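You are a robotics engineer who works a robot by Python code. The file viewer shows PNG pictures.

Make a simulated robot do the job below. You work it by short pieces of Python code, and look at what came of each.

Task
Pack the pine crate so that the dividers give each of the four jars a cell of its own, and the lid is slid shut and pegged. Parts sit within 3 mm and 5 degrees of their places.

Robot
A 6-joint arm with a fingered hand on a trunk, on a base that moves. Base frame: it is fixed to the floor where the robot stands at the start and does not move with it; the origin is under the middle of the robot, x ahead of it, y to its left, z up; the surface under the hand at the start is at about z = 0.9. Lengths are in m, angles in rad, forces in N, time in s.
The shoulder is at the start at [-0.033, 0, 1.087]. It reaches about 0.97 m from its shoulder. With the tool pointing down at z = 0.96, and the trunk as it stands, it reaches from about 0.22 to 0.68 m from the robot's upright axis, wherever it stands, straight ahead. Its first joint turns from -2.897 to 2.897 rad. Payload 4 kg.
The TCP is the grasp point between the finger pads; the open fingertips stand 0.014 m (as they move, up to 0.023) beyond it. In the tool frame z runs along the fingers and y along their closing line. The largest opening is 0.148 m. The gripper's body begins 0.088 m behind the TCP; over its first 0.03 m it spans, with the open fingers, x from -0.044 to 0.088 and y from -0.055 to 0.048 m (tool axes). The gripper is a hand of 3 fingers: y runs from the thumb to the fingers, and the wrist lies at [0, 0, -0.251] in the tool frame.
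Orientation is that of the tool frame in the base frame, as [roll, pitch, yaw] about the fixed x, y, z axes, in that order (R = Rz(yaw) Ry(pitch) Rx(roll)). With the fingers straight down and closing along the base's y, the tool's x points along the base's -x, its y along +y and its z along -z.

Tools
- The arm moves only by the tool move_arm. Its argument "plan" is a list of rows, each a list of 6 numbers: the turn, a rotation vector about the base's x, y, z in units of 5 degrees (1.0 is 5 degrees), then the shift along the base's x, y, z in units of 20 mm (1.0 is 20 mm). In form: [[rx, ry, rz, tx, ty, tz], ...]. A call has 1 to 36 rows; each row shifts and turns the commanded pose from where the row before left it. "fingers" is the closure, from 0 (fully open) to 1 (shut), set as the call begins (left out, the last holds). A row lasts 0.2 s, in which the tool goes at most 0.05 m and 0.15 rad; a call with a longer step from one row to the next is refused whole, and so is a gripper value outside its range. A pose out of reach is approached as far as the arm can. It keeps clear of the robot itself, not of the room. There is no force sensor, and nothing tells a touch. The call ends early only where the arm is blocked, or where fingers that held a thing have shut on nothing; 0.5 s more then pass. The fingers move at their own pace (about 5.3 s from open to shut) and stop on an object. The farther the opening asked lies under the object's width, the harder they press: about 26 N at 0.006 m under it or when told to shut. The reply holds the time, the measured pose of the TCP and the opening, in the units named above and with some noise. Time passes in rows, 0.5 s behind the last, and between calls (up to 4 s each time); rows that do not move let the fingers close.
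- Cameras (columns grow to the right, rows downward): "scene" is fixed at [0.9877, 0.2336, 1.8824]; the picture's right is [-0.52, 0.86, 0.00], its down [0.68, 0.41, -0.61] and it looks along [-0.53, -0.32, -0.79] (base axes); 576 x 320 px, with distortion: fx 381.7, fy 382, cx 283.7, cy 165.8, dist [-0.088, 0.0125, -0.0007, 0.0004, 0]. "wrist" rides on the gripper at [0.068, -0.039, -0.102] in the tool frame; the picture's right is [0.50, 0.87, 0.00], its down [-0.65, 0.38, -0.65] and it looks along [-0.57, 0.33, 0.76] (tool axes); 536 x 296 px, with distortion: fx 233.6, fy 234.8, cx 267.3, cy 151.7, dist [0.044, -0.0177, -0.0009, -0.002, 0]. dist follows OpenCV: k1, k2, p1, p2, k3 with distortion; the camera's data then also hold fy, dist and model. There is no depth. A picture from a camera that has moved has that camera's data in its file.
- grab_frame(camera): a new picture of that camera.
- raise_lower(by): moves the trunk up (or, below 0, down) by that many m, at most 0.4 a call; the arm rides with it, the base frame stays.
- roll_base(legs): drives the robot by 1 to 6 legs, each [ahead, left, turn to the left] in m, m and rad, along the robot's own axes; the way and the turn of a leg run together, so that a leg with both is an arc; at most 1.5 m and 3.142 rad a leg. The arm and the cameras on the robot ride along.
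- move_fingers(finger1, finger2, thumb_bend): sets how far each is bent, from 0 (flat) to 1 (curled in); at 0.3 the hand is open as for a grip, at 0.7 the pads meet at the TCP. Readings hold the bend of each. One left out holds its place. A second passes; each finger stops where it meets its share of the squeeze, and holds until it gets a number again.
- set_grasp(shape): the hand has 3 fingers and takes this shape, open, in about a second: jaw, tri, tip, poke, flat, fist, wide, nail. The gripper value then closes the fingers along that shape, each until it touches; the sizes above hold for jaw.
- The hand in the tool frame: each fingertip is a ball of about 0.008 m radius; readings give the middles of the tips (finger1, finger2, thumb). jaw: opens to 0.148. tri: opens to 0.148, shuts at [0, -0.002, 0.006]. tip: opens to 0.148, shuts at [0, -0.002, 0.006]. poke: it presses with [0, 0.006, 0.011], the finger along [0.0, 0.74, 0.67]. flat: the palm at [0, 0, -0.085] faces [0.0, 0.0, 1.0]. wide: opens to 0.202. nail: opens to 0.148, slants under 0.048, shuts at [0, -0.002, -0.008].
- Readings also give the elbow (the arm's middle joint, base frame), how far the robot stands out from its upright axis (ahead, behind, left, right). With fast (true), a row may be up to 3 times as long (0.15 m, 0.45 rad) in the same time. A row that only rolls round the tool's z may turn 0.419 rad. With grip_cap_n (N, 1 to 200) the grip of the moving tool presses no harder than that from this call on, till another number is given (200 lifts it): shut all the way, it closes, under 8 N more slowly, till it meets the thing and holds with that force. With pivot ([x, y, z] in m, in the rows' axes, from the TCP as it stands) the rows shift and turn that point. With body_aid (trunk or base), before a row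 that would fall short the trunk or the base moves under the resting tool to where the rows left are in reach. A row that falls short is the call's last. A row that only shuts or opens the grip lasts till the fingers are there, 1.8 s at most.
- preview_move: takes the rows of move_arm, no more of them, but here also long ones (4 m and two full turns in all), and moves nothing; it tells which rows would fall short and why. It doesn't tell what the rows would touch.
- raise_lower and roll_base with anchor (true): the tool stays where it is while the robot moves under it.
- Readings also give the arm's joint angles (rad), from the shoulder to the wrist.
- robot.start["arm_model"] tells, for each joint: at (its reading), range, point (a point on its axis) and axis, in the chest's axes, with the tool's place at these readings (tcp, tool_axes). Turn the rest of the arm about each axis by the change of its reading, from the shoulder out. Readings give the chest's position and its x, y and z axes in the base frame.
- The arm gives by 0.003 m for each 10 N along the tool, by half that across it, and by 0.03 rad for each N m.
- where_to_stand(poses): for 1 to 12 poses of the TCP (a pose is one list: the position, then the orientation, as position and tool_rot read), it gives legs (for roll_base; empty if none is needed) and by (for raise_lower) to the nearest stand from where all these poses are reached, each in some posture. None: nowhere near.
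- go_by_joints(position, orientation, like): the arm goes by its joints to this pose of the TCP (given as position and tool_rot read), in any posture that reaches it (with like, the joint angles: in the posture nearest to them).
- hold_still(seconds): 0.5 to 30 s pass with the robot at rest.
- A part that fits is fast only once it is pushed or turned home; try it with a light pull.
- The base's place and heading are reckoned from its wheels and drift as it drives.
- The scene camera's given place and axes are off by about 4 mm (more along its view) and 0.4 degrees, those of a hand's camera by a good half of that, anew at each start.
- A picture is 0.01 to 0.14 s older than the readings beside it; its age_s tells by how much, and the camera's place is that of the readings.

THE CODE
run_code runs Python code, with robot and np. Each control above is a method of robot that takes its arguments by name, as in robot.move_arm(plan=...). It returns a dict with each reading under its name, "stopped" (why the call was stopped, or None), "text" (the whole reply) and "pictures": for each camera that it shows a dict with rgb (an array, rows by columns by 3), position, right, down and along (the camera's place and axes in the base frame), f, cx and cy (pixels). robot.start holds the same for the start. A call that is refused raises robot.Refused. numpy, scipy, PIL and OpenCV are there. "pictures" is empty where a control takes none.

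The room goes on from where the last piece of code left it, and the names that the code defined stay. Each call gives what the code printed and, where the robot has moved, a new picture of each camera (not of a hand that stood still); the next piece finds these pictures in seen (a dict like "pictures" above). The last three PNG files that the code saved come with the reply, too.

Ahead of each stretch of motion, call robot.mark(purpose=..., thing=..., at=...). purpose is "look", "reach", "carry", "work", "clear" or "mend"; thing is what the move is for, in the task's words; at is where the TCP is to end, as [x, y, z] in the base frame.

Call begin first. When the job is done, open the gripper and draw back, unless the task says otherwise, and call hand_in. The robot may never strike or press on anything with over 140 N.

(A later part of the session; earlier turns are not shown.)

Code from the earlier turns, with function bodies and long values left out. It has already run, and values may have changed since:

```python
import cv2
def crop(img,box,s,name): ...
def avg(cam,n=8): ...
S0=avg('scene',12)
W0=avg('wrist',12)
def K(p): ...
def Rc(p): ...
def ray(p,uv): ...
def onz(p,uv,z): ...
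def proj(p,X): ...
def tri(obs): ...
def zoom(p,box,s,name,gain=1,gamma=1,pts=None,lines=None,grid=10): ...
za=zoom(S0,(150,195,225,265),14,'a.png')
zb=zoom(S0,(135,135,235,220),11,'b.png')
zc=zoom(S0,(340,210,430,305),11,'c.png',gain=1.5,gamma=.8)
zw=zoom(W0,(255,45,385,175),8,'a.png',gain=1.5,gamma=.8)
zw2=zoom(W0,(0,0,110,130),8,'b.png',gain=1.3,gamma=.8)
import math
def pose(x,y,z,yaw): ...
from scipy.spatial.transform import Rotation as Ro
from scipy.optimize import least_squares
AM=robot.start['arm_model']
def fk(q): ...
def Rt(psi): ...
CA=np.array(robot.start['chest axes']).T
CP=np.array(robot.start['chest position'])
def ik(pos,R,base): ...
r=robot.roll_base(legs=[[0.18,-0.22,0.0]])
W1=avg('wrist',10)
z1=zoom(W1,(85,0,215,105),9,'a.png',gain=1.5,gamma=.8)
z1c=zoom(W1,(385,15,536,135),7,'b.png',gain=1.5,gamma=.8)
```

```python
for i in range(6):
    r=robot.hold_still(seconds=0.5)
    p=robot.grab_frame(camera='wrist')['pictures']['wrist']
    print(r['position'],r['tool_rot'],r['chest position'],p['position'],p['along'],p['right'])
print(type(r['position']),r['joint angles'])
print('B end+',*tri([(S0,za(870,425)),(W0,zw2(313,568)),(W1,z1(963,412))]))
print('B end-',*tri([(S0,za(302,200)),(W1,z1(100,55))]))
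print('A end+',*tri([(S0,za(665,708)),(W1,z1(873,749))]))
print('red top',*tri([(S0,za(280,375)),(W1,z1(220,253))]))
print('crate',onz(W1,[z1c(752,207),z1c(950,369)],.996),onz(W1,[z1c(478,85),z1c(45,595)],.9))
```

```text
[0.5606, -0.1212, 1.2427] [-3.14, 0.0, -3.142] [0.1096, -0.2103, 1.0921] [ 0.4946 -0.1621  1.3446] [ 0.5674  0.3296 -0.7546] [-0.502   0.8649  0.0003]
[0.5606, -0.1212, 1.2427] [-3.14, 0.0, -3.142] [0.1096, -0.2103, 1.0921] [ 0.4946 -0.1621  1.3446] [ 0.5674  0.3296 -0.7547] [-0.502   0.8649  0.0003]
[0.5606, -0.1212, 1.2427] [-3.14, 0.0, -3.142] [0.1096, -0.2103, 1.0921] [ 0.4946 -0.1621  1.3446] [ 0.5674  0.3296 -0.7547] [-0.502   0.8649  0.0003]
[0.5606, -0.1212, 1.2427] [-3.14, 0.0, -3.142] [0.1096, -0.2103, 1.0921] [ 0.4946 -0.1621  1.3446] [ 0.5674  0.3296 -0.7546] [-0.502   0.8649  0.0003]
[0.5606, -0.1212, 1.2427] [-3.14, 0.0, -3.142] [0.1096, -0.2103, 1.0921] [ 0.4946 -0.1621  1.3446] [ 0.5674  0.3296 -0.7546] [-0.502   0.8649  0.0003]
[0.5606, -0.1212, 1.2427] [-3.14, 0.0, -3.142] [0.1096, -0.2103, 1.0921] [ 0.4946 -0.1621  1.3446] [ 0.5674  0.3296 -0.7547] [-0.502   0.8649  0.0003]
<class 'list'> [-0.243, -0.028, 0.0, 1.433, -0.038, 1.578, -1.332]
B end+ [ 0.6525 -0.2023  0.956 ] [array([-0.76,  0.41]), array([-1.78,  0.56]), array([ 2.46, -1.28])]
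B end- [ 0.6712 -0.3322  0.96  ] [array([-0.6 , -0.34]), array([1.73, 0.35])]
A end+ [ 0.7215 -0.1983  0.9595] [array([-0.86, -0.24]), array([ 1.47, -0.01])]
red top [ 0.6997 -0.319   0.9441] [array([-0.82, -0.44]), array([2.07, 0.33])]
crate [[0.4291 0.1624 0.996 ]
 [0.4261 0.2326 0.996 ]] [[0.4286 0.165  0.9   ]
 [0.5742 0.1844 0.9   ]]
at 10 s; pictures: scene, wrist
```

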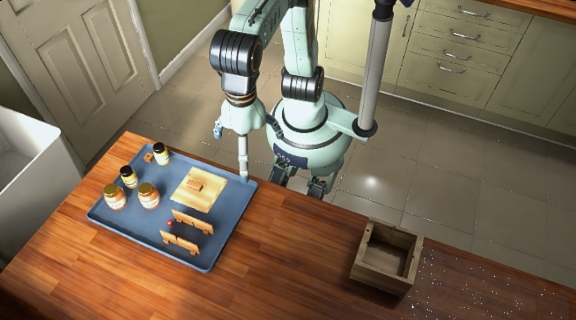

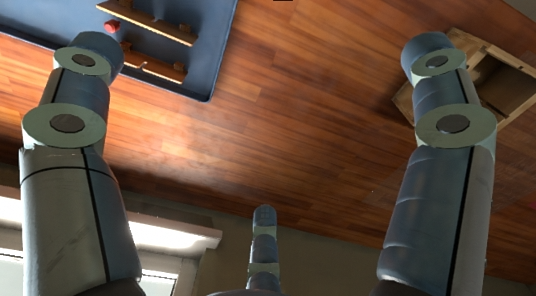

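```python
from scipy.spatial.transform import Slerp
from scipy.interpolate import PchipInterpolator
s_,c_=0.078/math.hypot(.078,.09),0.09/math.hypot(.078,.09)
c30,s30=math.cos(math.pi/6),.5
CT=np.array([.078*c30,-.039,-.102])
RCT=np.array([[s30,c30,0],[-c_*c30,c_*s30,-s_],[-s_*c30,s_*s30,c_]])  # rows: cam axes in tool
def toolpose(p):
    R=Rc(p).T@RCT
    return p['position']-R@CT,R
def now():
    return toolpose(robot.grab_frame(camera='wrist')['pictures']['wrist'])
def psi_of(R):
    d=Ro.from_matrix(R@Rt(0).T); z=R[:,2]
    return round(d.as_euler('zyx',degrees=True)[0],2), np.degrees(z[:2]).round(2)
LOG=[]
def rows_from(ps,Rs):
    out=[]
    for i in range(1,len(ps)):
        rv=Ro.from_matrix(Rs[i]@Rs[i-1].T).as_rotvec()
        out.append(np.r_[np.degrees(rv)/5,(ps[i]-ps[i-1])/.02].tolist())
    return out
def path(p0,R0,wps,v=.03,w=.11,blend=.04,nmin=2,n=None):
    P=[np.array(p0,float)]+[np.array(a,float) for a,_ in wps]; Rs=[R0]+[b for _,b in wps]
    for i in range(1,len(Rs)):
        if Rs[i] is None: Rs[i]=Rs[i-1]
    rv=[np.zeros(3)]+[Ro.from_matrix(R@R0.T).as_rotvec() for R in Rs[1:]]
    X=[np.r_[p,r] for p,r in zip(P,rv)]
    D=[X[0]]
    for i in range(1,len(X)-1):
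        la=np.linalg.norm(P[i]-P[i-1]);lb=np.linalg.norm(P[i+1]-P[i])
        bl=blend[i-1] if np.ndim(blend) else blend
        a=X[i]+(X[i-1]-X[i])*min(bl/max(la,1e-6),.5 if i>1 else .9);b=X[i]+(X[i+1]-X[i])*min(bl/max(lb,1e-6),.5 if i<len(X)-2 else .9)
        D+=list(np.linspace(D[-1],a,20)[1:])
        D+=[(1-t)**2*a+2*t*(1-t)*X[i]+t*t*b for t in np.linspace(0,1,20)[1:]]
    D+=list(np.linspace(D[-1],X[-1],20)[1:]);D=np.array(D)
    d=np.diff(D,axis=0);c=np.r_[0,np.cumsum(np.maximum(np.linalg.norm(d[:,:3],axis=1)/v,np.linalg.norm(d[:,3:],axis=1)/w)+1e-9)]
    N=n or max(nmin,int(math.ceil(c[-1]+min(c[-1]*.5,2.5))))
    k=np.arange(N)+.5; sp=np.minimum(1,np.minimum(k,N-k)/2.5); s=np.r_[0,np.cumsum(sp)]/sp.sum()*c[-1]
    Y=np.array([np.interp(s,c,D[:,j]) for j in range(6)]).T
    return rows_from(Y[:,:3],[Ro.from_rotvec(y[3:]).as_matrix()@R0 for y in Y]),P[-1],Rs[-1]
CMD=list(now())
def go(wps,fingers=None,cap=None,dry=False,pre=0,post=0,**kw):
    global CMD
    rows,p,R=path(CMD[0],CMD[1],wps,**kw)
    rows=[[0]*6]*pre+rows+[[0]*6]*post
    if dry:
        print(len(rows),robot.preview_move(plan=rows)['text']);return
    a={}
    if fingers is not None:a['fingers']=float(fingers)
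    if cap is not None:a['grip_cap_n']=cap
    r=robot.move_arm(plan=rows,**a)
    CMD=[p,R]
    return rep(r,len(rows))
def rep(r,n=0):
    global CMD
    q,Q=now();LOG.append((q,Q,r['position'],r['tool_rot']))
    print('rows',n,'t',r['time'],'stopped',r['stopped'],'| pos',q,'err mm',((q-CMD[0])*1e3).round(1),'psi,tilt',psi_of(Q),'| read',r['position'],'w',r['grip_width'],'bend',r['bend'],'tips',r['fingertips'],'q',r['joint angles'],'trunk',r['trunk travel left (down, up)'])
    if r['stopped']: print(r['text']); CMD=[q,Q]
    return r
def fo(w): return 1-w/.148
print(CMD)
wp=[((.69,-.225,1.10),Rt(-82))]
go(wp,dry=True,n=18)
robot.mark(purpose="reach",thing="divider with the notch on top",at=[0.733,-0.256,0.952])
r=go(wp,fingers=fo(.03),n=18)
```

```text
[array([ 0.5622, -0.1228,  1.2427]), array([[-1.    , -0.0023,  0.0012],
       [-0.0023,  1.    ,  0.0011],
       [-0.0012,  0.0011, -1.    ]])]
18 every row is in reach
fingertips at the last pose, as now bent (base frame): [[0.72, -0.147, 1.095], [0.74, -0.287, 1.095], [0.608, -0.234, 1.095]]
rows 18 t 13.7 stopped None | pos [ 0.6891 -0.2229  1.1002] err mm [-0.9  2.1  0.2] psi,tilt (np.float64(-81.88), array([-0.18,  0.43])) | read [0.689, -0.2225, 1.1006] w 0.0307 bend [0.62, 0.62, 0.61] tips [[0.0197, 0.0109, 0.0065], [-0.0198, 0.011, 0.006], [0.0, -0.0229, 0.0061]] q [0.031, 0.319, 0.0, 1.342, 0.012, 1.319, -0.173] trunk [-0.239, 0.078]
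at 14 s; pictures: scene, wrist
```

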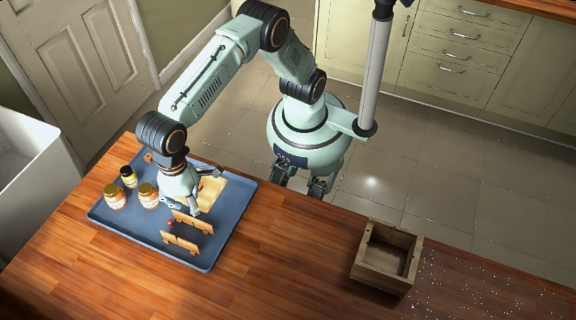

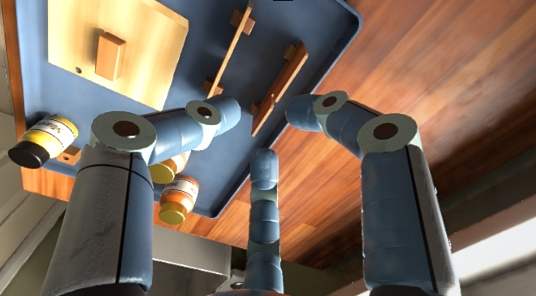

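```python
W2=avg('wrist',10); S2=avg('scene',8); print(now()[0],psi_of(now()[1]))
z2=zoom(W2,(190,0,330,145),7,'a.png',gain=1.3,gamma=.8)
z2l=zoom(W2,(0,0,200,175),6,'b.png',gain=1,gamma=1)
zoom(S2,(130,105,240,235),8,'c.png')
```

```text
[ 0.6891 -0.2229  1.1002] (np.float64(-81.88), array([-0.18,  0.43]))
at 14 s; pictures: a.png, b.png, c.png
```

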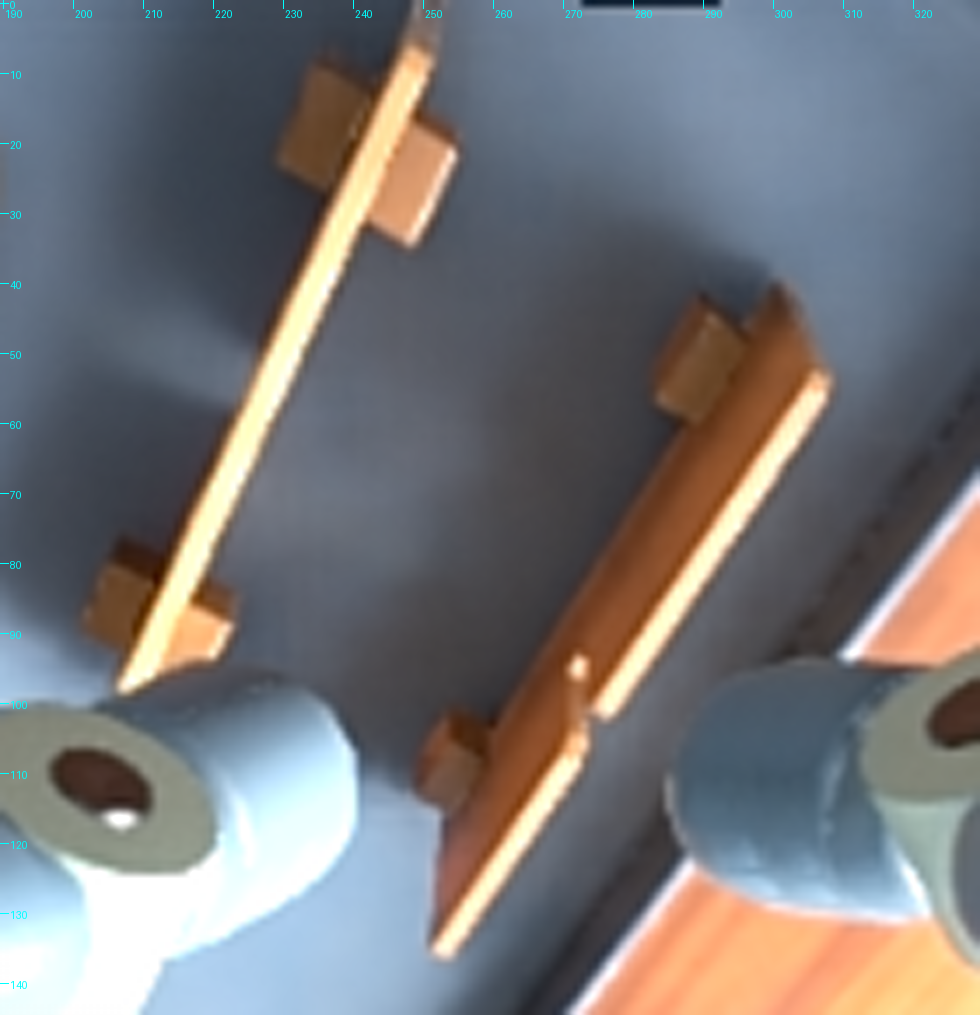

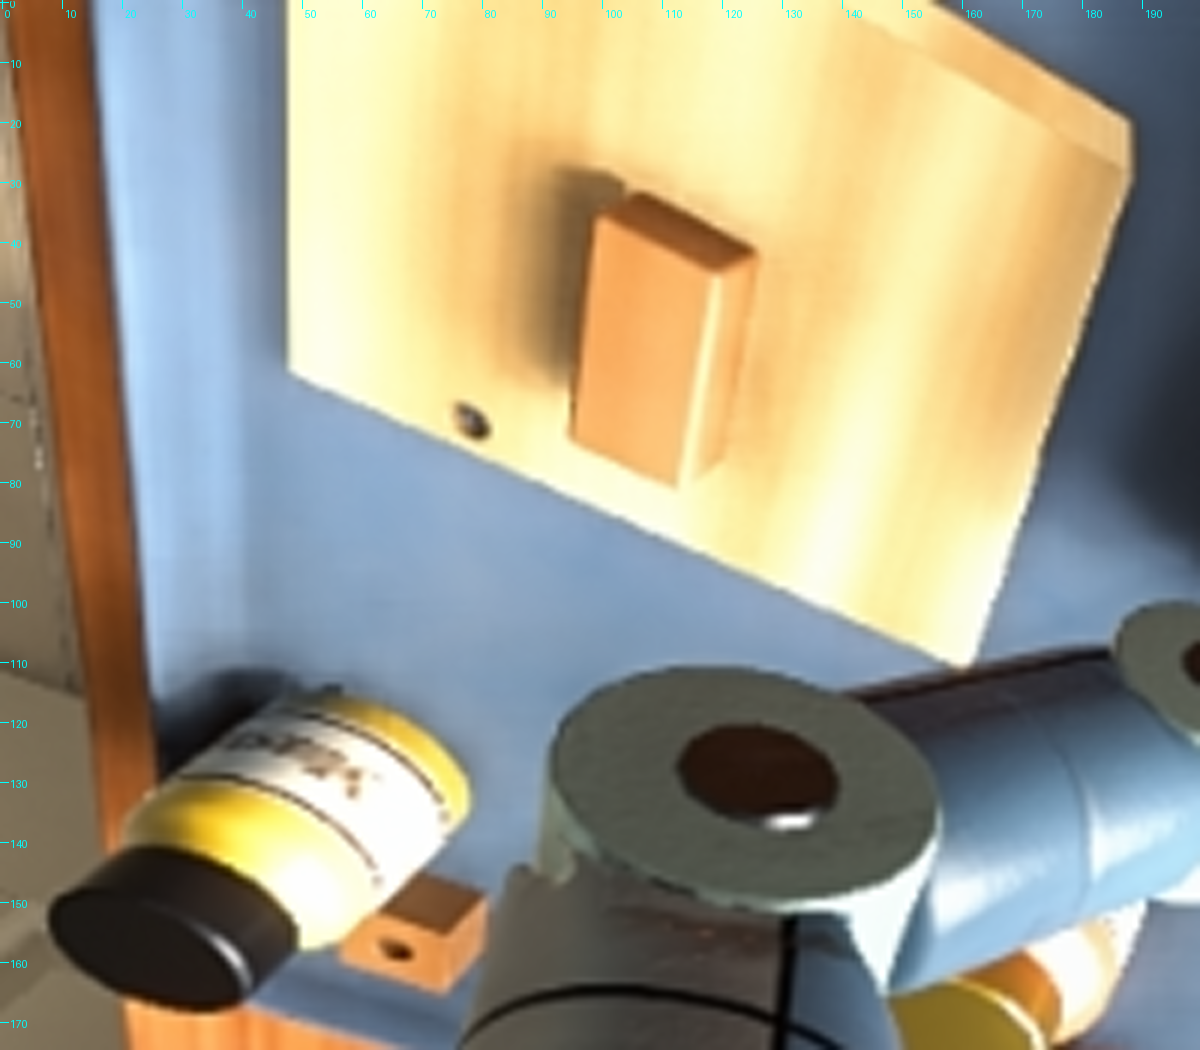

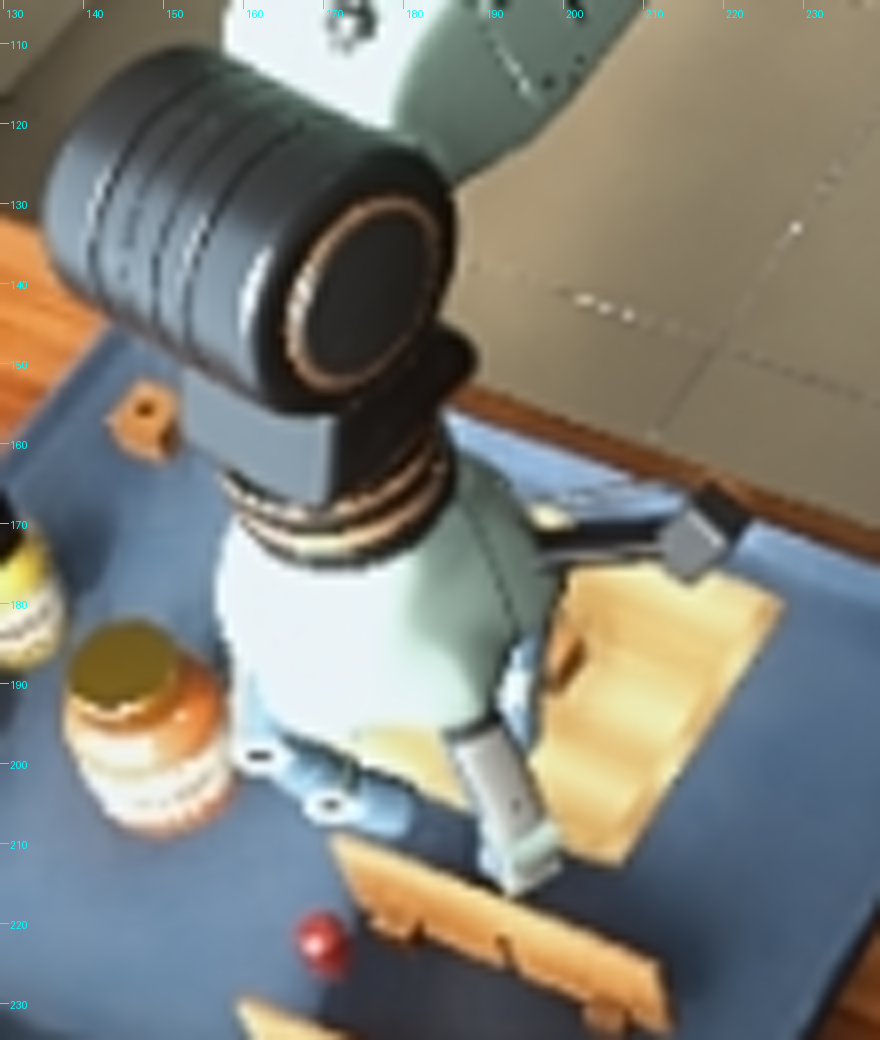

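```python
def toolcam(p):
    q=dict(p); q['position']=CT.copy(); q['right'],q['down'],q['along']=RCT; return q
def onplane(p,uv,n,d):
    D=ray(p,uv);o=np.array(p['position']);n=np.array(n,float)
    return (o+D*((d-o@n)/(D@n))[:,None]).squeeze()
TC=toolcam(W2)
for x in [.008,.009,.010]:
    print(x,onplane(TC,[z2l(758,775),z2(102,783),(67,123),(83,60)],(1,0,0),x).tolist())
print(proj(TC,[[0.0197, 0.0109, 0.0065], [-0.0198, 0.011, 0.006], [0.0, -0.0229, 0.0061]]))
print('A end+',*tri([(W2,z2(823,375)),(W1,z1(873,749))]))
print('A notch bottom',*tri([(W2,z2(579,667)),(W1,z1(545,564))]))
print('A notch top+',*tri([(W2,z2(602,716)),(W1,z1(515,622))]))
print('A bottom+',*tri([(W2,z2(773,280)),(W1,z1(926,645))]))
print('B end+',*tri([(W2,z2(420,48)),(W1,z1(963,412))]))
for z in [.956,.958,.96]:
    print(z,onz(W2,[z2(823,375),z2(441,955),z2(420,48)],z)[:,:2].tolist(),onz(W1,[z1(873,749),z1(963,412),z1(100,55)],z)[:,:2].tolist())
```

```text
0.008 [[0.008, -0.055629929850680215, -0.04121834511317895], [0.008, -0.03593075268892526, -0.014451587098592122], [0.008, -0.0678913930916778, -0.04727800607580309], [0.008, -0.07974347730342542, -0.01681747374578567]]
0.009 [[0.008999999999999994, -0.055350669816787094, -0.042239028132060055], [0.009000000000000001, -0.03598229338186944, -0.015921754018937598], [0.009000000000000001, -0.06740623100822671, -0.04819693153220513], [0.009000000000000001, -0.07905928771544513, -0.018247911239055087]]
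0.01 [[0.010000000000000002, -0.055071409782893974, -0.043259711150941176], [0.010000000000000002, -0.036033834074813614, -0.017391920939283073], [0.010000000000000002, -0.06692106892477563, -0.049115856988607175], [0.010000000000000002, -0.07837509812746483, -0.01967834873232452]]
[[303.2569 112.5224]
 [266.7076 160.1755]
 [230.1784 113.1321]]
A end+ [ 0.7211 -0.1994  0.9619] [array([-0.41,  0.78]), array([0.49, 0.1 ])]
A notch bottom [ 0.7306 -0.2654  0.9368] [array([-0.16,  0.95]), array([ 0.74, -0.07])]
A notch top+ [ 0.7331 -0.2629  0.9558] [array([-0.17,  1.24]), array([ 0.94, -0.14])]
A bottom+ [ 0.7182 -0.2005  0.9205] [array([-0.5,  0.9]), array([0.59, 0.17])]
B end+ [ 0.6537 -0.2032  0.9618] [array([-0.61,  1.42]), array([0.81, 0.27])]
0.956 [[0.7228287710240083, -0.19953754122312875], [0.739844337246656, -0.31831845963892763], [0.6537786508309947, -0.2029163654802739]] [[0.7248190630919775, -0.20077880375933585], [0.6563287497077297, -0.20499423993163424], [0.6738231127297654, -0.3360412195636977]]
0.958 [[0.7221680840627116, -0.1992357783282898], [0.7390457607697787, -0.3170541285235392], [0.6536775272424129, -0.20258722151365904]] [[0.7236341991542936, -0.20057973631847462], [0.6554963835229242, -0.2047734769880849], [0.6729007086498386, -0.3351459996997569]]
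0.96 [[0.721507397101415, -0.19893401543345082], [0.7382471842929014, -0.31578979740815083], [0.6535764036538312, -0.20225807754704417]] [[0.7224493352166097, -0.2003806688776134], [0.6546640173381185, -0.20455271404453557], [0.6719783045699119, -0.3342507798358161]]
at 14 s; pictures: none, as the robot has not moved
```

```python
r=go([((.7335,-.2585,.99),Rt(-82))],v=.025)
W3=avg('wrist',10)
z3=zoom(W3,(200,0,400,175),6,'a.png',gain=1.1,gamma=.9)
z3l=zoom(W3,(0,0,220,175),5,'b.png',gain=1,gamma=1)
```

```text
rows 8 t 15.8 stopped None | pos [ 0.7325 -0.2558  0.9912] err mm [-1.   2.7  1.2] psi,tilt (np.float64(-81.81), array([-0.14, -0.05])) | read [0.7322, -0.2565, 0.9909] w 0.0307 bend [0.62, 0.62, 0.61] tips [[0.0197, 0.0109, 0.0065], [-0.0198, 0.011, 0.006], [0.0, -0.0229, 0.0061]] q [0.086, 0.524, 0.0, 1.321, 0.014, 1.138, -0.23] trunk [-0.239, 0.078]
at 16 s; pictures: scene, wrist, a.png, b.png
```

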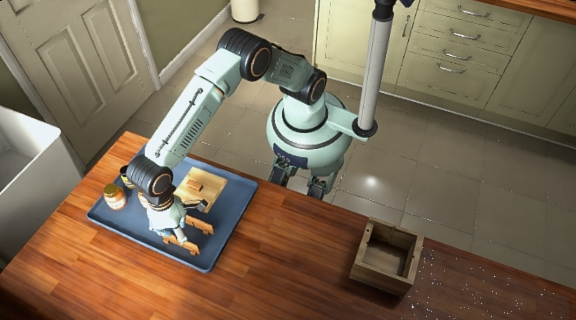

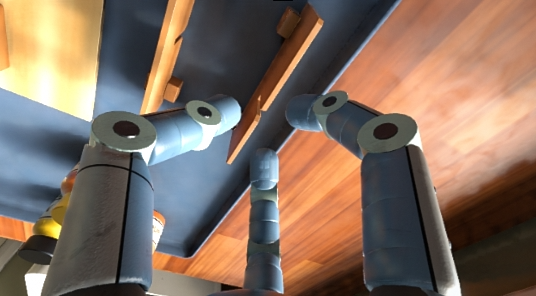

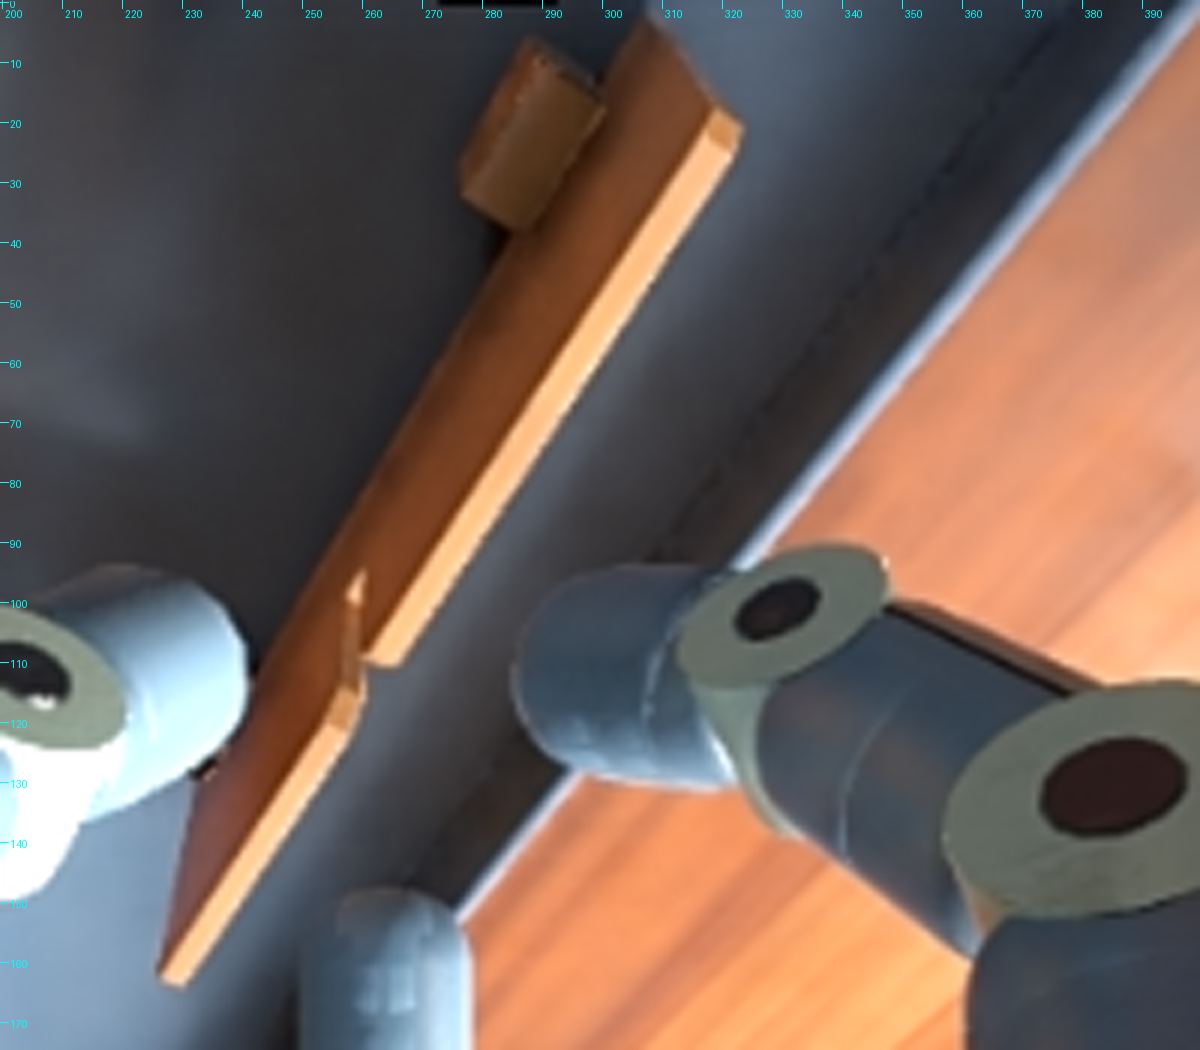

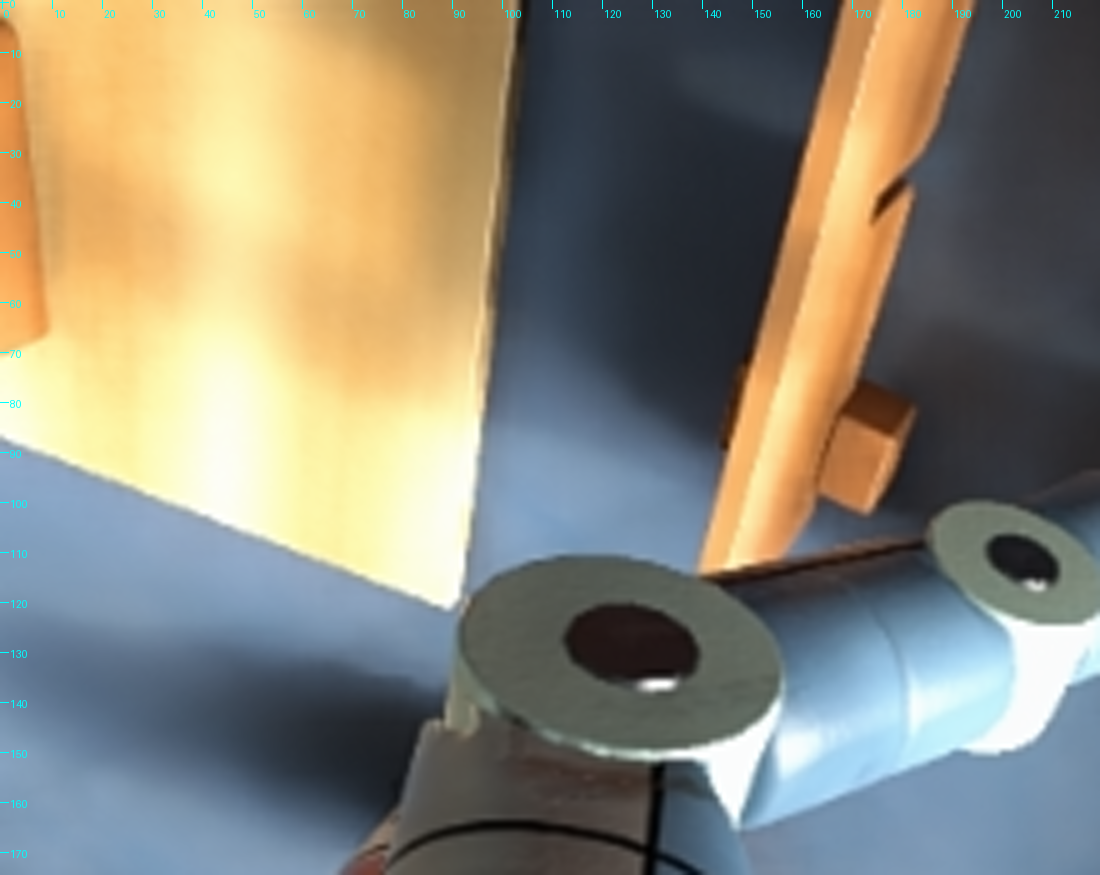

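```python
from scipy.ndimage import map_coordinates, gaussian_filter
PAR={}  # name:[val,prior,sigma]
def par(**k):
    for n,(v,s) in k.items(): PAR[n]=[v,v,s]
def V(): return {k:v[0] for k,v in PAR.items()}
par(hx=(0,.0025),hy=(0,.0025),hz=(0,.003),ha=(0,.004),hb=(0,.004),hc=(0,.004))
par(sx=(0,.006),sy=(0,.006),sz=(0,.008),sa=(0,.008),sb=(0,.008),sc=(0,.008))
par(dx=(0,.004),dy=(0,.004),dth=(0,.006))
VIEWS={}
def addview(n,p):
    VIEWS[n]=p;p['R']=Rc(p)
    if n[0]=='W': par(**{n+k:(0,s) for k,s in zip('xyzabc',[.00015]*3+[.0005]*3)})
def campose(n,v):
    p=VIEWS[n];R=p['R'];o=np.array(p['position'])
    if n[0]=='W': d=np.array([v['h'+k]+v[n+k] for k in 'xyzabc'])
    else: d=np.array([v['s'+k] for k in 'xyzabc'])
    o=o+R.T@d[:3];R=cv2.Rodrigues(d[3:])[0].T@R
    if n=='W0':
        Z=cv2.Rodrigues(np.array([0,0,v['dth']]))[0];c=np.array([.49,.25,0]);o=Z@(o-c)+c+[v['dx'],v['dy'],0];R=R@Z.T
    return o,R
def cam(n,v=None):
    o,R=campose(n,v or V());q=dict(VIEWS[n]);q['position']=o;q['right'],q['down'],q['along']=R;return q
def und(p,uv): return cv2.undistortPointsIter(np.array(uv,float).reshape(-1,1,2),K(p),np.array(p['dist']),None,None,(3,50,1e-9)).reshape(-1,2)
OBS=[]
def addpt(n,fn,uv,s=.5,tag=''): OBS.append(dict(k='p',n=n,fn=fn,q=und(VIEWS[n],uv)[0],uv=np.array(uv),s=s,tag=tag))
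def findedge(p,pts,rng=2.,pol=0,minmag=4):
    a=p['rgbf'];T=np.gradient(pts,axis=0);T/=np.linalg.norm(T,axis=1,keepdims=True);N=np.c_[-T[:,1],T[:,0]]
    ds=np.arange(-rng-.5,rng+.51,.125);out=[]
    if 'spl' not in p:
        from scipy.ndimage import spline_filter
        p['spl']=[spline_filter(a[...,c]) for c in range(3)]
    for q,t,nn in zip(pts,T,N):
        if not(2<q[0]<a.shape[1]-3 and 2<q[1]<a.shape[0]-3): continue
        G=q+ds[:,None,None]*nn+np.array([-1,-.5,0,.5,1])[None,:,None]*t
        pr=np.array([map_coordinates(p['spl'][c],[G[...,1],G[...,0]],order=3,prefilter=False,mode='nearest').mean(1) for c in range(3)]).T
        g=pr[8:]-pr[:-8];m=np.linalg.norm(g,axis=1)
        if pol: m=m*(np.sign(g.sum(1))==pol)
        i=m.argmax()
        if 0<i<len(m)-1 and m[i]>minmag: out.append(q+nn*ds[4+i])
    return np.array(out)
def addedge(n,fn,uv0,uv1,rng=1.5,s=.25,pol=0,tag=''):
    p=VIEWS[n];q=und(p,[uv0,uv1]);m=int(np.clip(np.linalg.norm(np.subtract(uv0,uv1))/1.5,3,40))
    Q=np.linspace(q[0],q[1],m);pts=cv2.projectPoints(np.c_[Q,np.ones(m)],np.zeros(3),np.zeros(3),K(p),np.array(p['dist']))[0].reshape(-1,2)
    e=findedge(p,pts,rng,pol)
    if len(e)<max(3,m*.4): print('no edge',n,tag);return
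    E=und(p,e);t=(q[1]-q[0]);t/=np.linalg.norm(t);nn=np.array([-t[1],t[0]]);a=(E-q[0])@t;b=(E-q[0])@nn
    ok=np.ones(len(a),bool)
    for _ in range(4):
        c=np.polyfit(a[ok],b[ok],1);rs=np.abs(np.polyval(c,a)-b)*p['f'];ok=rs<=max(.25,2*np.median(rs))
    aa=np.percentile(a[ok],[12,88]);Q=q[0]+aa[:,None]*t+np.polyval(c,aa)[:,None]*nn
    OBS.append(dict(k='e',n=n,fn=fn,q=np.c_[Q,[1,1]],uv=e[ok],s=s*(1 if m>8 else 1.5),tag=tag))
def res1(ob,v,cp):
    o,R=cp[ob['n']];f=VIEWS[ob['n']]['f']
    if ob['k']=='p':
        X=R@(ob['fn'](v)-o);return (X[:2]/X[2]-ob['q'])*f
    if ob['k']=='f': return ob['fn'](v,o,R,ob)*f
    A,B=ob['fn'](v);A=R@(A-o);B=R@(B-o);l=np.array([A[1]*B[2]-A[2]*B[1],A[2]*B[0]-A[0]*B[2],A[0]*B[1]-A[1]*B[0]]);return ob['q']@l/math.hypot(l[0],l[1])*f
SIG={}
def solve(names=None,obs=None,show=1.):
    obs=obs or OBS;names=names or list(PAR);v=V();vs={o['n'] for o in obs}
    pr=np.array([PAR[k][1] for k in names]);sg=np.array([PAR[k][2] for k in names])
    def f(x):
        v.update(zip(names,pr+x*sg));cp={n:campose(n,v) for n in vs}
        r=np.concatenate([res1(o,v,cp)/o['s'] for o in obs])
        r=np.sign(r)*np.sqrt(2*2.25*(np.sqrt(1+r*r/2.25)-1))
        return np.r_[r,x]
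    s=least_squares(f,(np.array([PAR[k][0] for k in names])-pr)/sg,diff_step=None,max_nfev=25)
    f(s.x);C=np.linalg.inv(s.jac.T@s.jac)
    for i,k in enumerate(names): PAR[k][0]=v[k];SIG[k]=math.sqrt(C[i,i])*sg[i]
    cp={n:campose(n,v) for n in vs};al=[]
    for o in obs:
        r=res1(o,v,cp);al+=list(r)
        if np.abs(r).max()>show: print('  res',o['n'],o['tag'],r.round(2)[:6])
    print('rms px',np.sqrt(np.mean(np.square(al))).round(3))
def show(*pre): print({k:(round(v[0]*1e3,2),round(SIG.get(k,0)*1e3,2)) for k,v in ((k,[float(x) for x in v]) for k,v in PAR.items()) if k.startswith(pre)})
def L(o,v,x,y,z):
    R=cv2.Rodrigues(np.array([0,0,v[o+'th']]))[0]
    if o+'rx' in v: R=R@cv2.Rodrigues(np.array([v[o+'rx'],v[o+'ry'],0]))[0]
    return R@np.array([x,y,z])+[v[o+'x'],v[o+'y'],v[o+'z']]
def PT(o,e):
    c=compile(e,'e','eval');return lambda v:L(o,v,*eval(c,{},v))
def ED(o,e,d):
    c=compile(e,'e','eval');d=np.array({'x':(1,0,0),'y':(0,1,0),'z':(0,0,1)}[d])*.05
    def fn(v):
        a=np.array(eval(c,{},v));return L(o,v,*a),L(o,v,*(a+d))
    return fn
def E(n,z,o,e,d,a,b,**k): addedge(n,ED(o,e,d),z(*a),z(*b),tag=o+e+d,**k)
def Pt(n,z,o,e,a,s=.5): addpt(n,PT(o,e),z(*a),s=s,tag=o+e)
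def free(name,obs,s=.5):
    X,_=tri([(cam(n),uv) for n,uv in obs]) if name+'x' not in PAR else (None,None)
    if X is not None: par(**{name+k:(x,.02) for k,x in zip('xyz',X)})
    for n,uv in obs: addpt(n,lambda v:np.array([v[name+k] for k in 'xyz']),uv,s=s,tag=name)
for n,p in dict(W0=W0,W1=W1,W2=W2,W3=W3,S0=S0).items(): addview(n,p)
par(A_x=(.731,.01),A_y=(-.258,.01),A_z=(.958,.01),A_th=(.14,.05),A_rx=(0,.002),A_ry=(0,.03),A_l=(.061,.005),t2=(.002,.001),dH=(.052,.01),ch=(.003,.002))
par(B_x=(.663,.01),B_y=(-.268,.01),B_z=(.958,.01),B_th=(.14,.05),B_rx=(0,.002),B_ry=(0,.03),B_l=(.067,.005))
E('W3',z3,'A_','-t2,0,0','y',(690,160),(385,630));E('W3',z3,'A_','t2,0,0','y',(725,170),(410,650))
E('W3',z3,'A_','-t2,0,0','y',(318,740),(168,962));E('W3',z3,'A_','t2,0,0','y',(342,750),(190,975))
E('W3',z3,'A_','-t2,A_l,0','z',(655,25),(712,100));E('W3',z3,'A_','-t2,-A_l,0','z',(192,800),(160,960))
E('W3',z3,'A_','-t2,0,-dH','y',(480,285),(280,630))
Pt('W3',z3,'A_','0,A_l,-ch',(732,117));Pt('W3',z3,'A_','0,A_l-ch,0',(720,145));Pt('W3',z3,'A_','0,-A_l+ch,0',(170,982))
E('W2',z2,'A_','-t2,0,0','y',(802,390),(602,695),s=.4);E('W2',z2,'A_','t2,0,0','y',(822,403),(620,703),s=.4)
E('W2',z2,'A_','-t2,0,0','y',(555,765),(438,935),s=.4);E('W2',z2,'A_','t2,0,0','y',(572,775),(458,945),s=.4)
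E('W2',z2,'A_','-t2,-A_l,0','z',(441,835),(433,930))
E('W2',z2,'A_','-t2,0,-dH','y',(665,450),(510,700))
Pt('W2',z2,'A_','0,A_l-ch/2,-ch/2',(823,375),.7);Pt('W2',z2,'A_','0,-A_l+ch,0',(441,955))
E('W1',z1,'A_','-t2,0,0','y',(540,617),(860,733),s=.5);E('W1',z1,'A_','t2,0,0','y',(530,643),(850,756),s=.5)
E('W1',z1,'A_','t2,A_l,0','z',(922,668),(885,730),s=.4)
Pt('W1',z1,'A_','0,0,-dH/2',(545,564),.8);Pt('W2',z2,'A_','0,0,-dH/2',(579,667),1.2)
E('W3',z3l,'B_','-t2,0,0','y',(835,20),(705,555));E('W3',z3l,'B_','t2,0,0','y',(878,20),(835,180))
E('W2',z2,'B_','-t2,0,0','y',(395,70),(125,670),s=.4);E('W2',z2,'B_','t2,0,0','y',(360,225),(200,580),s=.4)
E('W1',z1,'B_','-t2,0,0','y',(130,52),(950,393),s=.5);E('W1',z1,'B_','t2,0,0','y',(120,85),(935,418),s=.5)
Pt('W1',z1,'B_','0,-B_l+ch/2,-ch/2',(100,55),.7);Pt('W1',z1,'B_','0,B_l-ch/2,-ch/2',(963,412),.7);Pt('W2',z2,'B_','0,B_l,-ch',(420,48),.7)
free('f1',[('W2',z2l(968,671)),('W3',z3l(459,612)),('S0',zb(381,705))])
free('f2',[('W2',z2l(722,460)),('W3',z3l(49,333))])
free('f3',[('W2',z2l(758,253)),('W3',z3l(16,27))],s=.8)
free('f4',[('W2',z2(236,625)),('W3',z3l(903,423))])
Pt('S0',za,'A_','0,-A_l+ch/2,0',(138,490),.6);Pt('S0',za,'A_','0,A_l-ch/2,0',(665,708),.6);Pt('S0',za,'B_','0,-B_l+ch/2,0',(302,200),.6);Pt('S0',za,'B_','0,B_l-ch/2,0',(870,425),.6)
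solve(show=.7);show('h','s');show('A_','B_','t2','dH','ch','f')
tips=np.array(r['fingertips']);q,Q=toolpose(W3)
def sphere_out(c,X,rad):
    d=X-c['position'];d/=np.linalg.norm(d);a=np.cross(d,[0,0,1]);a/=np.linalg.norm(a);b=np.cross(d,a)
    return [X+rad*(a*math.cos(t)+b*math.sin(t)) for t in np.linspace(0,6.28,30)]
c=cam('W3');zoom(c,(190,80,350,190),7,'a.png',pts=sum([sphere_out(c,q+Q@t,.008) for t in tips],[]))
```

```text
Traceback (most recent call last):
  File "code14", line 114, in <module>
    free('f1',[('W2',z2l(968,671)),('W3',z3l(459,612)),('S0',zb(381,705))])
    ~~~~^^^^^^^^^^^^^^^^^^^^^^^^^^^^^^^^^^^^^^^^^^^^^^^^^^^^^^^^^^^^^^^^^^^
  File "code14", line 91, in free
    X,_=tri([(cam(n),uv) for n,uv in obs]) if name+'x' not in PAR else (None,None)
              ~~~^^^
  File "code14", line 23, in cam
    o,R=campose(n,v or V());q=dict(VIEWS[n]);q['position']=o;q['right'],q['down'],q['along']=R;return q
        ~~~~~~~^^^^^^^^^^^^
  File "code14", line 18, in campose
    o=o+R.T@d[:3];R=cv2.Rodrigues(d[3:])[0].T@R
                    ~~~~~~~~~~~~~^^^^^^^
cv2.error: OpenCV(4.12.0) /io/opencv/modules/calib3d/src/calibration_base.cpp:151: error: (-210:Unsupported format or combination of formats) The matrices must have 32f or 64f data type in function 'Rodrigues'
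at 16 s; pictures: none, as the robot has not moved
```

```python
def par(**k):
    for n,(v,s) in k.items(): PAR[n]=[float(v),float(v),float(s)]
for k in PAR: PAR[k]=[float(x) for x in PAR[k]]
free('f1',[('W2',z2l(968,671)),('W3',z3l(459,612)),('S0',zb(381,705))])
free('f2',[('W2',z2l(722,460)),('W3',z3l(49,333))])
free('f3',[('W2',z2l(758,253)),('W3',z3l(16,27))],s=.8)
free('f4',[('W2',z2(236,625)),('W3',z3l(903,423))])
Pt('S0',za,'A_','0,-A_l+ch/2,0',(138,490),.6);Pt('S0',za,'A_','0,A_l-ch/2,0',(665,708),.6);Pt('S0',za,'B_','0,-B_l+ch/2,0',(302,200),.6);Pt('S0',za,'B_','0,B_l-ch/2,0',(870,425),.6)
solve(show=.7);show('h','s');show('A_','B_','t2','dH','ch','f')
tips=np.array(r['fingertips']);q,Q=toolpose(W3)
def sphere_out(c,X,rad):
    d=X-c['position'];d/=np.linalg.norm(d);a=np.cross(d,[0,0,1]);a/=np.linalg.norm(a);b=np.cross(d,a)
    return [X+rad*(a*math.cos(t)+b*math.sin(t)) for t in np.linspace(0,6.28,30)]
c=cam('W3');zoom(c,(190,80,350,190),7,'a.png',pts=sum([sphere_out(c,q+Q@t,.008) for t in tips],[]))
```

```text
res W2 A_0,A_l-ch/2,-ch/2 [-0.44  1.22]
  res W1 A_0,0,-dH/2 [3.19 1.18]
  res W2 A_0,0,-dH/2 [ 3.16 -3.9 ]
  res W2 f4 [-0.02 -1.6 ]
rms px 0.704
{'hx': (0.91, np.float64(1.05)), 'hy': (0.34, np.float64(1.72)), 'hz': (-0.33, np.float64(1.96)), 'ha': (-1.64, np.float64(2.35)), 'hb': (4.65, np.float64(2.33)), 'hc': (0.81, np.float64(3.46)), 'sx': (-1.01, np.float64(4.79)), 'sy': (1.63, np.float64(4.9)), 'sz': (-2.76, np.float64(6.99)), 'sa': (-2.1, np.float64(4.68)), 'sb': (-2.95, np.float64(4.4)), 'sc': (2.54, np.float64(6.39))}
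{'A_x': (734.8, np.float64(1.03)), 'A_y': (-259.97, np.float64(0.93)), 'A_z': (954.13, np.float64(2.87)), 'A_th': (138.06, np.float64(3.87)), 'A_rx': (0.12, np.float64(1.95)), 'A_ry': (-6.43, np.float64(6.95)), 'A_l': (61.29, np.float64(0.62)), 't2': (1.77, np.float64(0.05)), 'dH': (51.16, np.float64(1.69)), 'ch': (1.84, np.float64(0.24)), 'B_x': (665.45, np.float64(0.7)), 'B_y': (-268.75, np.float64(0.73)), 'B_z': (954.76, np.float64(2.59)), 'B_th': (142.89, np.float64(4.36)), 'B_rx': (0.46, np.float64(1.97)), 'B_ry': (-11.46, np.float64(29.61)), 'B_l': (67.07, np.float64(0.54)), 'f1x': (633.69, np.float64(1.09)), 'f1y': (-396.29, np.float64(2.42)), 'f1z': (904.62, np.float64(3.48)), 'f2x': (573.37, np.float64(1.22)), 'f2y': (-375.83, np.float64(1.65)), 'f2z': (907.95, np.float64(3.03)), 'f3x': (566.37, np.float64(1.55)), 'f3y': (-328.9, np.float64(1.76)), 'f3z': (907.22, np.float64(3.44)), 'f4x': (682.63, np.float64(0.83)), 'f4y': (-303.01, np.float64(2.36)), 'f4z': (915.22, np.float64(4.59))}
at 16 s; pictures: a.png
```

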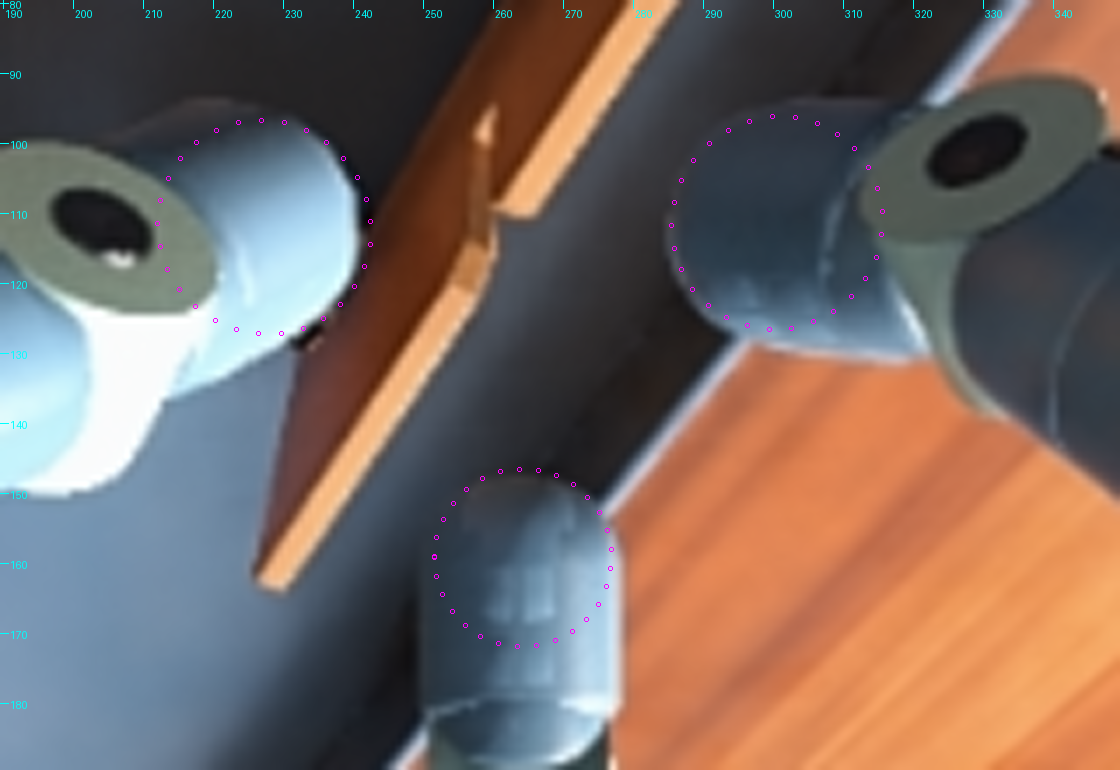

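```python
OBS[:]=[o for o in OBS if o['tag'] not in('A_0,0,-dH/2','f4')]
def show(*pre): print(' '.join(f"{k}={v[0]*1e3:.2f}±{SIG.get(k,0)*1e3:.1f}" for k,v in PAR.items() if k.startswith(pre)))
par(A_n=(-.005,.01),B_n=(0,.01))
Pt('W1',z1,'A_','0,A_n,-dH/2',(545,564),.8);Pt('W2',z2,'A_','0,A_n,-dH/2',(579,667),1.5)
Pt('W3',z3,'A_','0,A_n-nw,0',(340,727),.4);Pt('W3',z3,'A_','0,A_n+nw,0',(389,660),.5);par(nw=(.004,.003))
Pt('W1',z1,'B_','-t2,B_n,-dH/2',(612,195),1.);Pt('S0',za,'B_','t2,B_n,-dH/2',(598,382),.6)
def tipobs(n,i,uv,tips,s=.5):
    q,Q=toolpose(VIEWS[n]);X=q+Q@np.array(tips[i]);addpt(n,lambda v:X,uv,s=s,tag='tip%d'%i)
for i,uv in enumerate([(300.3,111.3),(263.6,159.6),(226,111.5)]): tipobs('W3',i,uv,tips)
# crate: origin on top rim centre
par(C_x=(.489,.01),C_y=(.247,.01),C_z=(.996,.01),C_th=(.143,.05),cu=(.0725,.005),cv=(.0745,.005),ciu=(.0625,.005),cvp=(.058,.005),cvm=(.058,.005),clow=(.0115,.004),cH=(.096,.005),cfl=(.088,.005),sU=(0,.005),sV=(-.004,.005),hU=(-.038,.005),hV=(-.067,.005),tz=(.9,.002))
E('W0',zw,'C_','-cu,0,-cH','y',(340,87),(830,290));E('W0',zw,'C_','0,-cv,-cH','x',(298,105),(95,550))
E('W0',zw,'C_','0,cv,0','x',(975,523),(630,946));E('W0',zw,'C_','cu,0,0','y',(90,804),(590,961))
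E('W0',zw,'C_','-cu,cv,0','z',(863,315),(975,490));E('W0',zw,'C_','cu,-cv,0','z',(81,600),(76,730))
E('W0',zw,'C_','-ciu,0,0','y',(670,426),(875,509));E('W0',zw,'C_','0,cvp,0','x',(880,532),(745,700));E('W0',zw,'C_','0,cvp,0','x',(700,758),(585,905))
E('W0',zw,'C_','ciu,0,0','y',(110,775),(320,842));E('W0',zw,'C_','ciu,0,0','y',(380,862),(555,920))
E('W0',zw,'C_','-cu,0,0','y',(370,260),(950,492));E('W0',zw,'C_','0,-cvm,-clow','x',(245,580),(165,742));E('W0',zw,'C_','0,-cv,-clow','x',(305,310),(100,715))
Pt('W0',zw,'C_','hU,hV,-clow',(295,394),.3)
Pt('W0',zw,'C_','sU,cvp+.002,0',(725,738));Pt('W0',zw,'C_','sU,-cvm-.002,-clow',(256,545));Pt('W0',zw,'C_','-ciu-.003,sV,0',(646,404));Pt('W0',zw,'C_','ciu+.002,sV,0',(347,856))
Pt('W0',zw,'C_','ciu,sV,-cfl',(321,650),.8);Pt('W0',zw,'C_','sU,cvp,-cfl',(636,538),.8);Pt('W0',zw,'C_','ciu,cvp,-cfl',(468,703),.8)
E('S0',zc,'C_','0,cv,0','x',(920,320),(808,800));E('S0',zc,'C_','cu,0,0','y',(180,607),(780,817));E('S0',zc,'C_','0,cvp,0','x',(848,305),(810,490));E('S0',zc,'C_','0,cvp,0','x',(793,545),(742,740))
E('S0',zc,'C_','0,-cv,-clow','x',(295,160),(168,565));E('S0',zc,'C_','0,-cvm,-clow','x',(370,165),(318,335));E('S0',zc,'C_','-cu,0,0','y',(370,90),(900,271))
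Pt('S0',zc,'C_','hU,hV,-clow',(306,224),.3);Pt('S0',zc,'C_','sU,cvp+.002,0',(806,516));Pt('S0',zc,'C_','sU,-cvm-.002,-clow',(300,364));Pt('S0',zc,'C_','cu,-cv,-cH',(100,742),.7);Pt('S0',zc,'C_','cu,cv,-cH',(690,965),.8)
E('W1',z1c,'C_','-cu,0,0','y',(770,216),(1040,366));E('W1',z1c,'C_','-ciu,0,0','y',(760,278),(915,368));E('W1',z1c,'C_','0,cvp,0','x',(1040,560),(885,692));E('W1',z1c,'C_','0,cv,0','x',(1040,603),(810,788))
E('W1',z1c,'C_','-cu,-cv,0','z',(500,93),(730,198));E('W1',z1c,'C_','cu,-cv,0','z',(60,612),(185,762));E('W1',z1c,'C_','0,-cvm,-clow','x',(710,283),(630,365))
Pt('W1',z1c,'C_','-ciu-.002,sV,0',(950,369),.4);Pt('W1',z1c,'C_','sU,cvp+.002,0',(848,712),.6)
OBS.append(dict(k='f',n='W0',fn=lambda v,o,R,ob:np.array([(v['C_z']-v['cH']-v['tz'])*10]),s=.3,tag='table'))
solve(show=.7);show('h','s','d','tz');show('A_','B_','t2','nw','ch');show('C_','c')
```

```text
no edge W1 C_0,cv,0x
  res W2 A_0,A_l-ch/2,-ch/2 [-0.27  1.13]
  res W2 A_0,A_n,-dH/2 [ 0.92 -0.42]
  res W3 A_0,A_n+nw,0 [-0.8  -0.33]
  res W0 C_ciu,cvp,-cfl [5.76 1.2 ]
  res S0 C_-cu,0,0y [-0.3   0.72]
rms px 0.498
hx=2.05±0.4 hy=0.41±0.4 hz=0.81±0.7 ha=-1.27±1.6 hb=0.76±1.9 hc=-1.09±2.2 sx=-0.63±4.0 sy=0.01±4.3 sz=-9.90±3.2 sa=-2.26±4.1 sb=-2.16±3.6 sc=-0.87±3.0 dx=2.69±0.9 dy=-0.76±1.1 dth=-1.13±3.2 dH=51.05±1.6 sU=-0.11±0.5 sV=-5.09±0.6 hU=-36.19±0.5 hV=-68.02±0.5 tz=900.41±1.6
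A_x=735.36±0.5 A_y=-260.17±0.7 A_z=953.65±1.4 A_th=137.25±2.9 A_rx=-0.07±1.9 A_ry=-2.11±6.4 A_l=61.16±0.5 t2=1.77±0.0 ch=1.79±0.2 B_x=666.16±0.3 B_y=-269.28±0.6 B_z=954.17±1.0 B_th=142.14±3.8 B_rx=0.37±2.0 B_ry=-11.86±25.4 B_l=67.22±0.5 A_n=-5.77±0.4 B_n=0.31±1.3 nw=5.33±0.3
ch=1.79±0.2 C_x=490.31±1.3 C_y=248.66±1.8 C_z=996.27±1.3 C_th=139.63±3.5 cu=72.97±0.3 cv=74.91±0.3 ciu=63.61±0.3 cvp=57.94±0.3 cvm=57.83±0.4 clow=12.99±0.6 cH=95.85±1.0 cfl=89.93±1.9
at 16 s; pictures: none, as the robot has not moved
```

```python
OBS[:]=[o for o in OBS if o['tag'] not in('C_ciu,cvp,-cfl',)]
def goa(wps,**k):
    # waypoints as true poses: start the rows from the measured pose
    global CMD
    CMD=list(now()); return go(wps,**k)
v=V();g=L('A_',v,.0032,0,-.0012);print(g)
r=goa([(g,Rt(math.degrees(v['A_th'])-90))],v=.015)
W4=avg('wrist',6);addview('W4',W4)
def plate_lines(o,v):
    l=v[o+'l'];H=v['dH'];t=v['t2']
    return [(L(o,v,*a),L(o,v,*b)) for a,b in [((-t,-l,0),(-t,l,0)),((t,-l,0),(t,l,0)),((-t,-l,-H),(-t,l,-H)),((-t,l,0),(-t,l,-H)),((-t,-l,0),(-t,-l,-H)),((t,l,0),(t,l,-H))]]
z4=zoom(cam('W4'),(190,10,400,200),5,'a.png',lines=plate_lines('A_',V()))
```

```text
[ 0.7385 -0.2597  0.9525]
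rows 4 t 17.0 stopped None | pos [ 0.7379 -0.2614  0.9506] err mm [-0.6 -1.6 -1.9] psi,tilt (np.float64(-82.26), array([0.15, 0.24])) | read [0.7372, -0.2632, 0.9516] w 0.0307 bend [0.62, 0.62, 0.61] tips [[0.0197, 0.0109, 0.0065], [-0.0198, 0.011, 0.006], [0.0, -0.0229, 0.0061]] q [0.094, 0.579, 0.0, 1.339, 0.021, 1.061, -0.236] trunk [-0.239, 0.078]
at 17 s; pictures: scene, wrist, a.png
```

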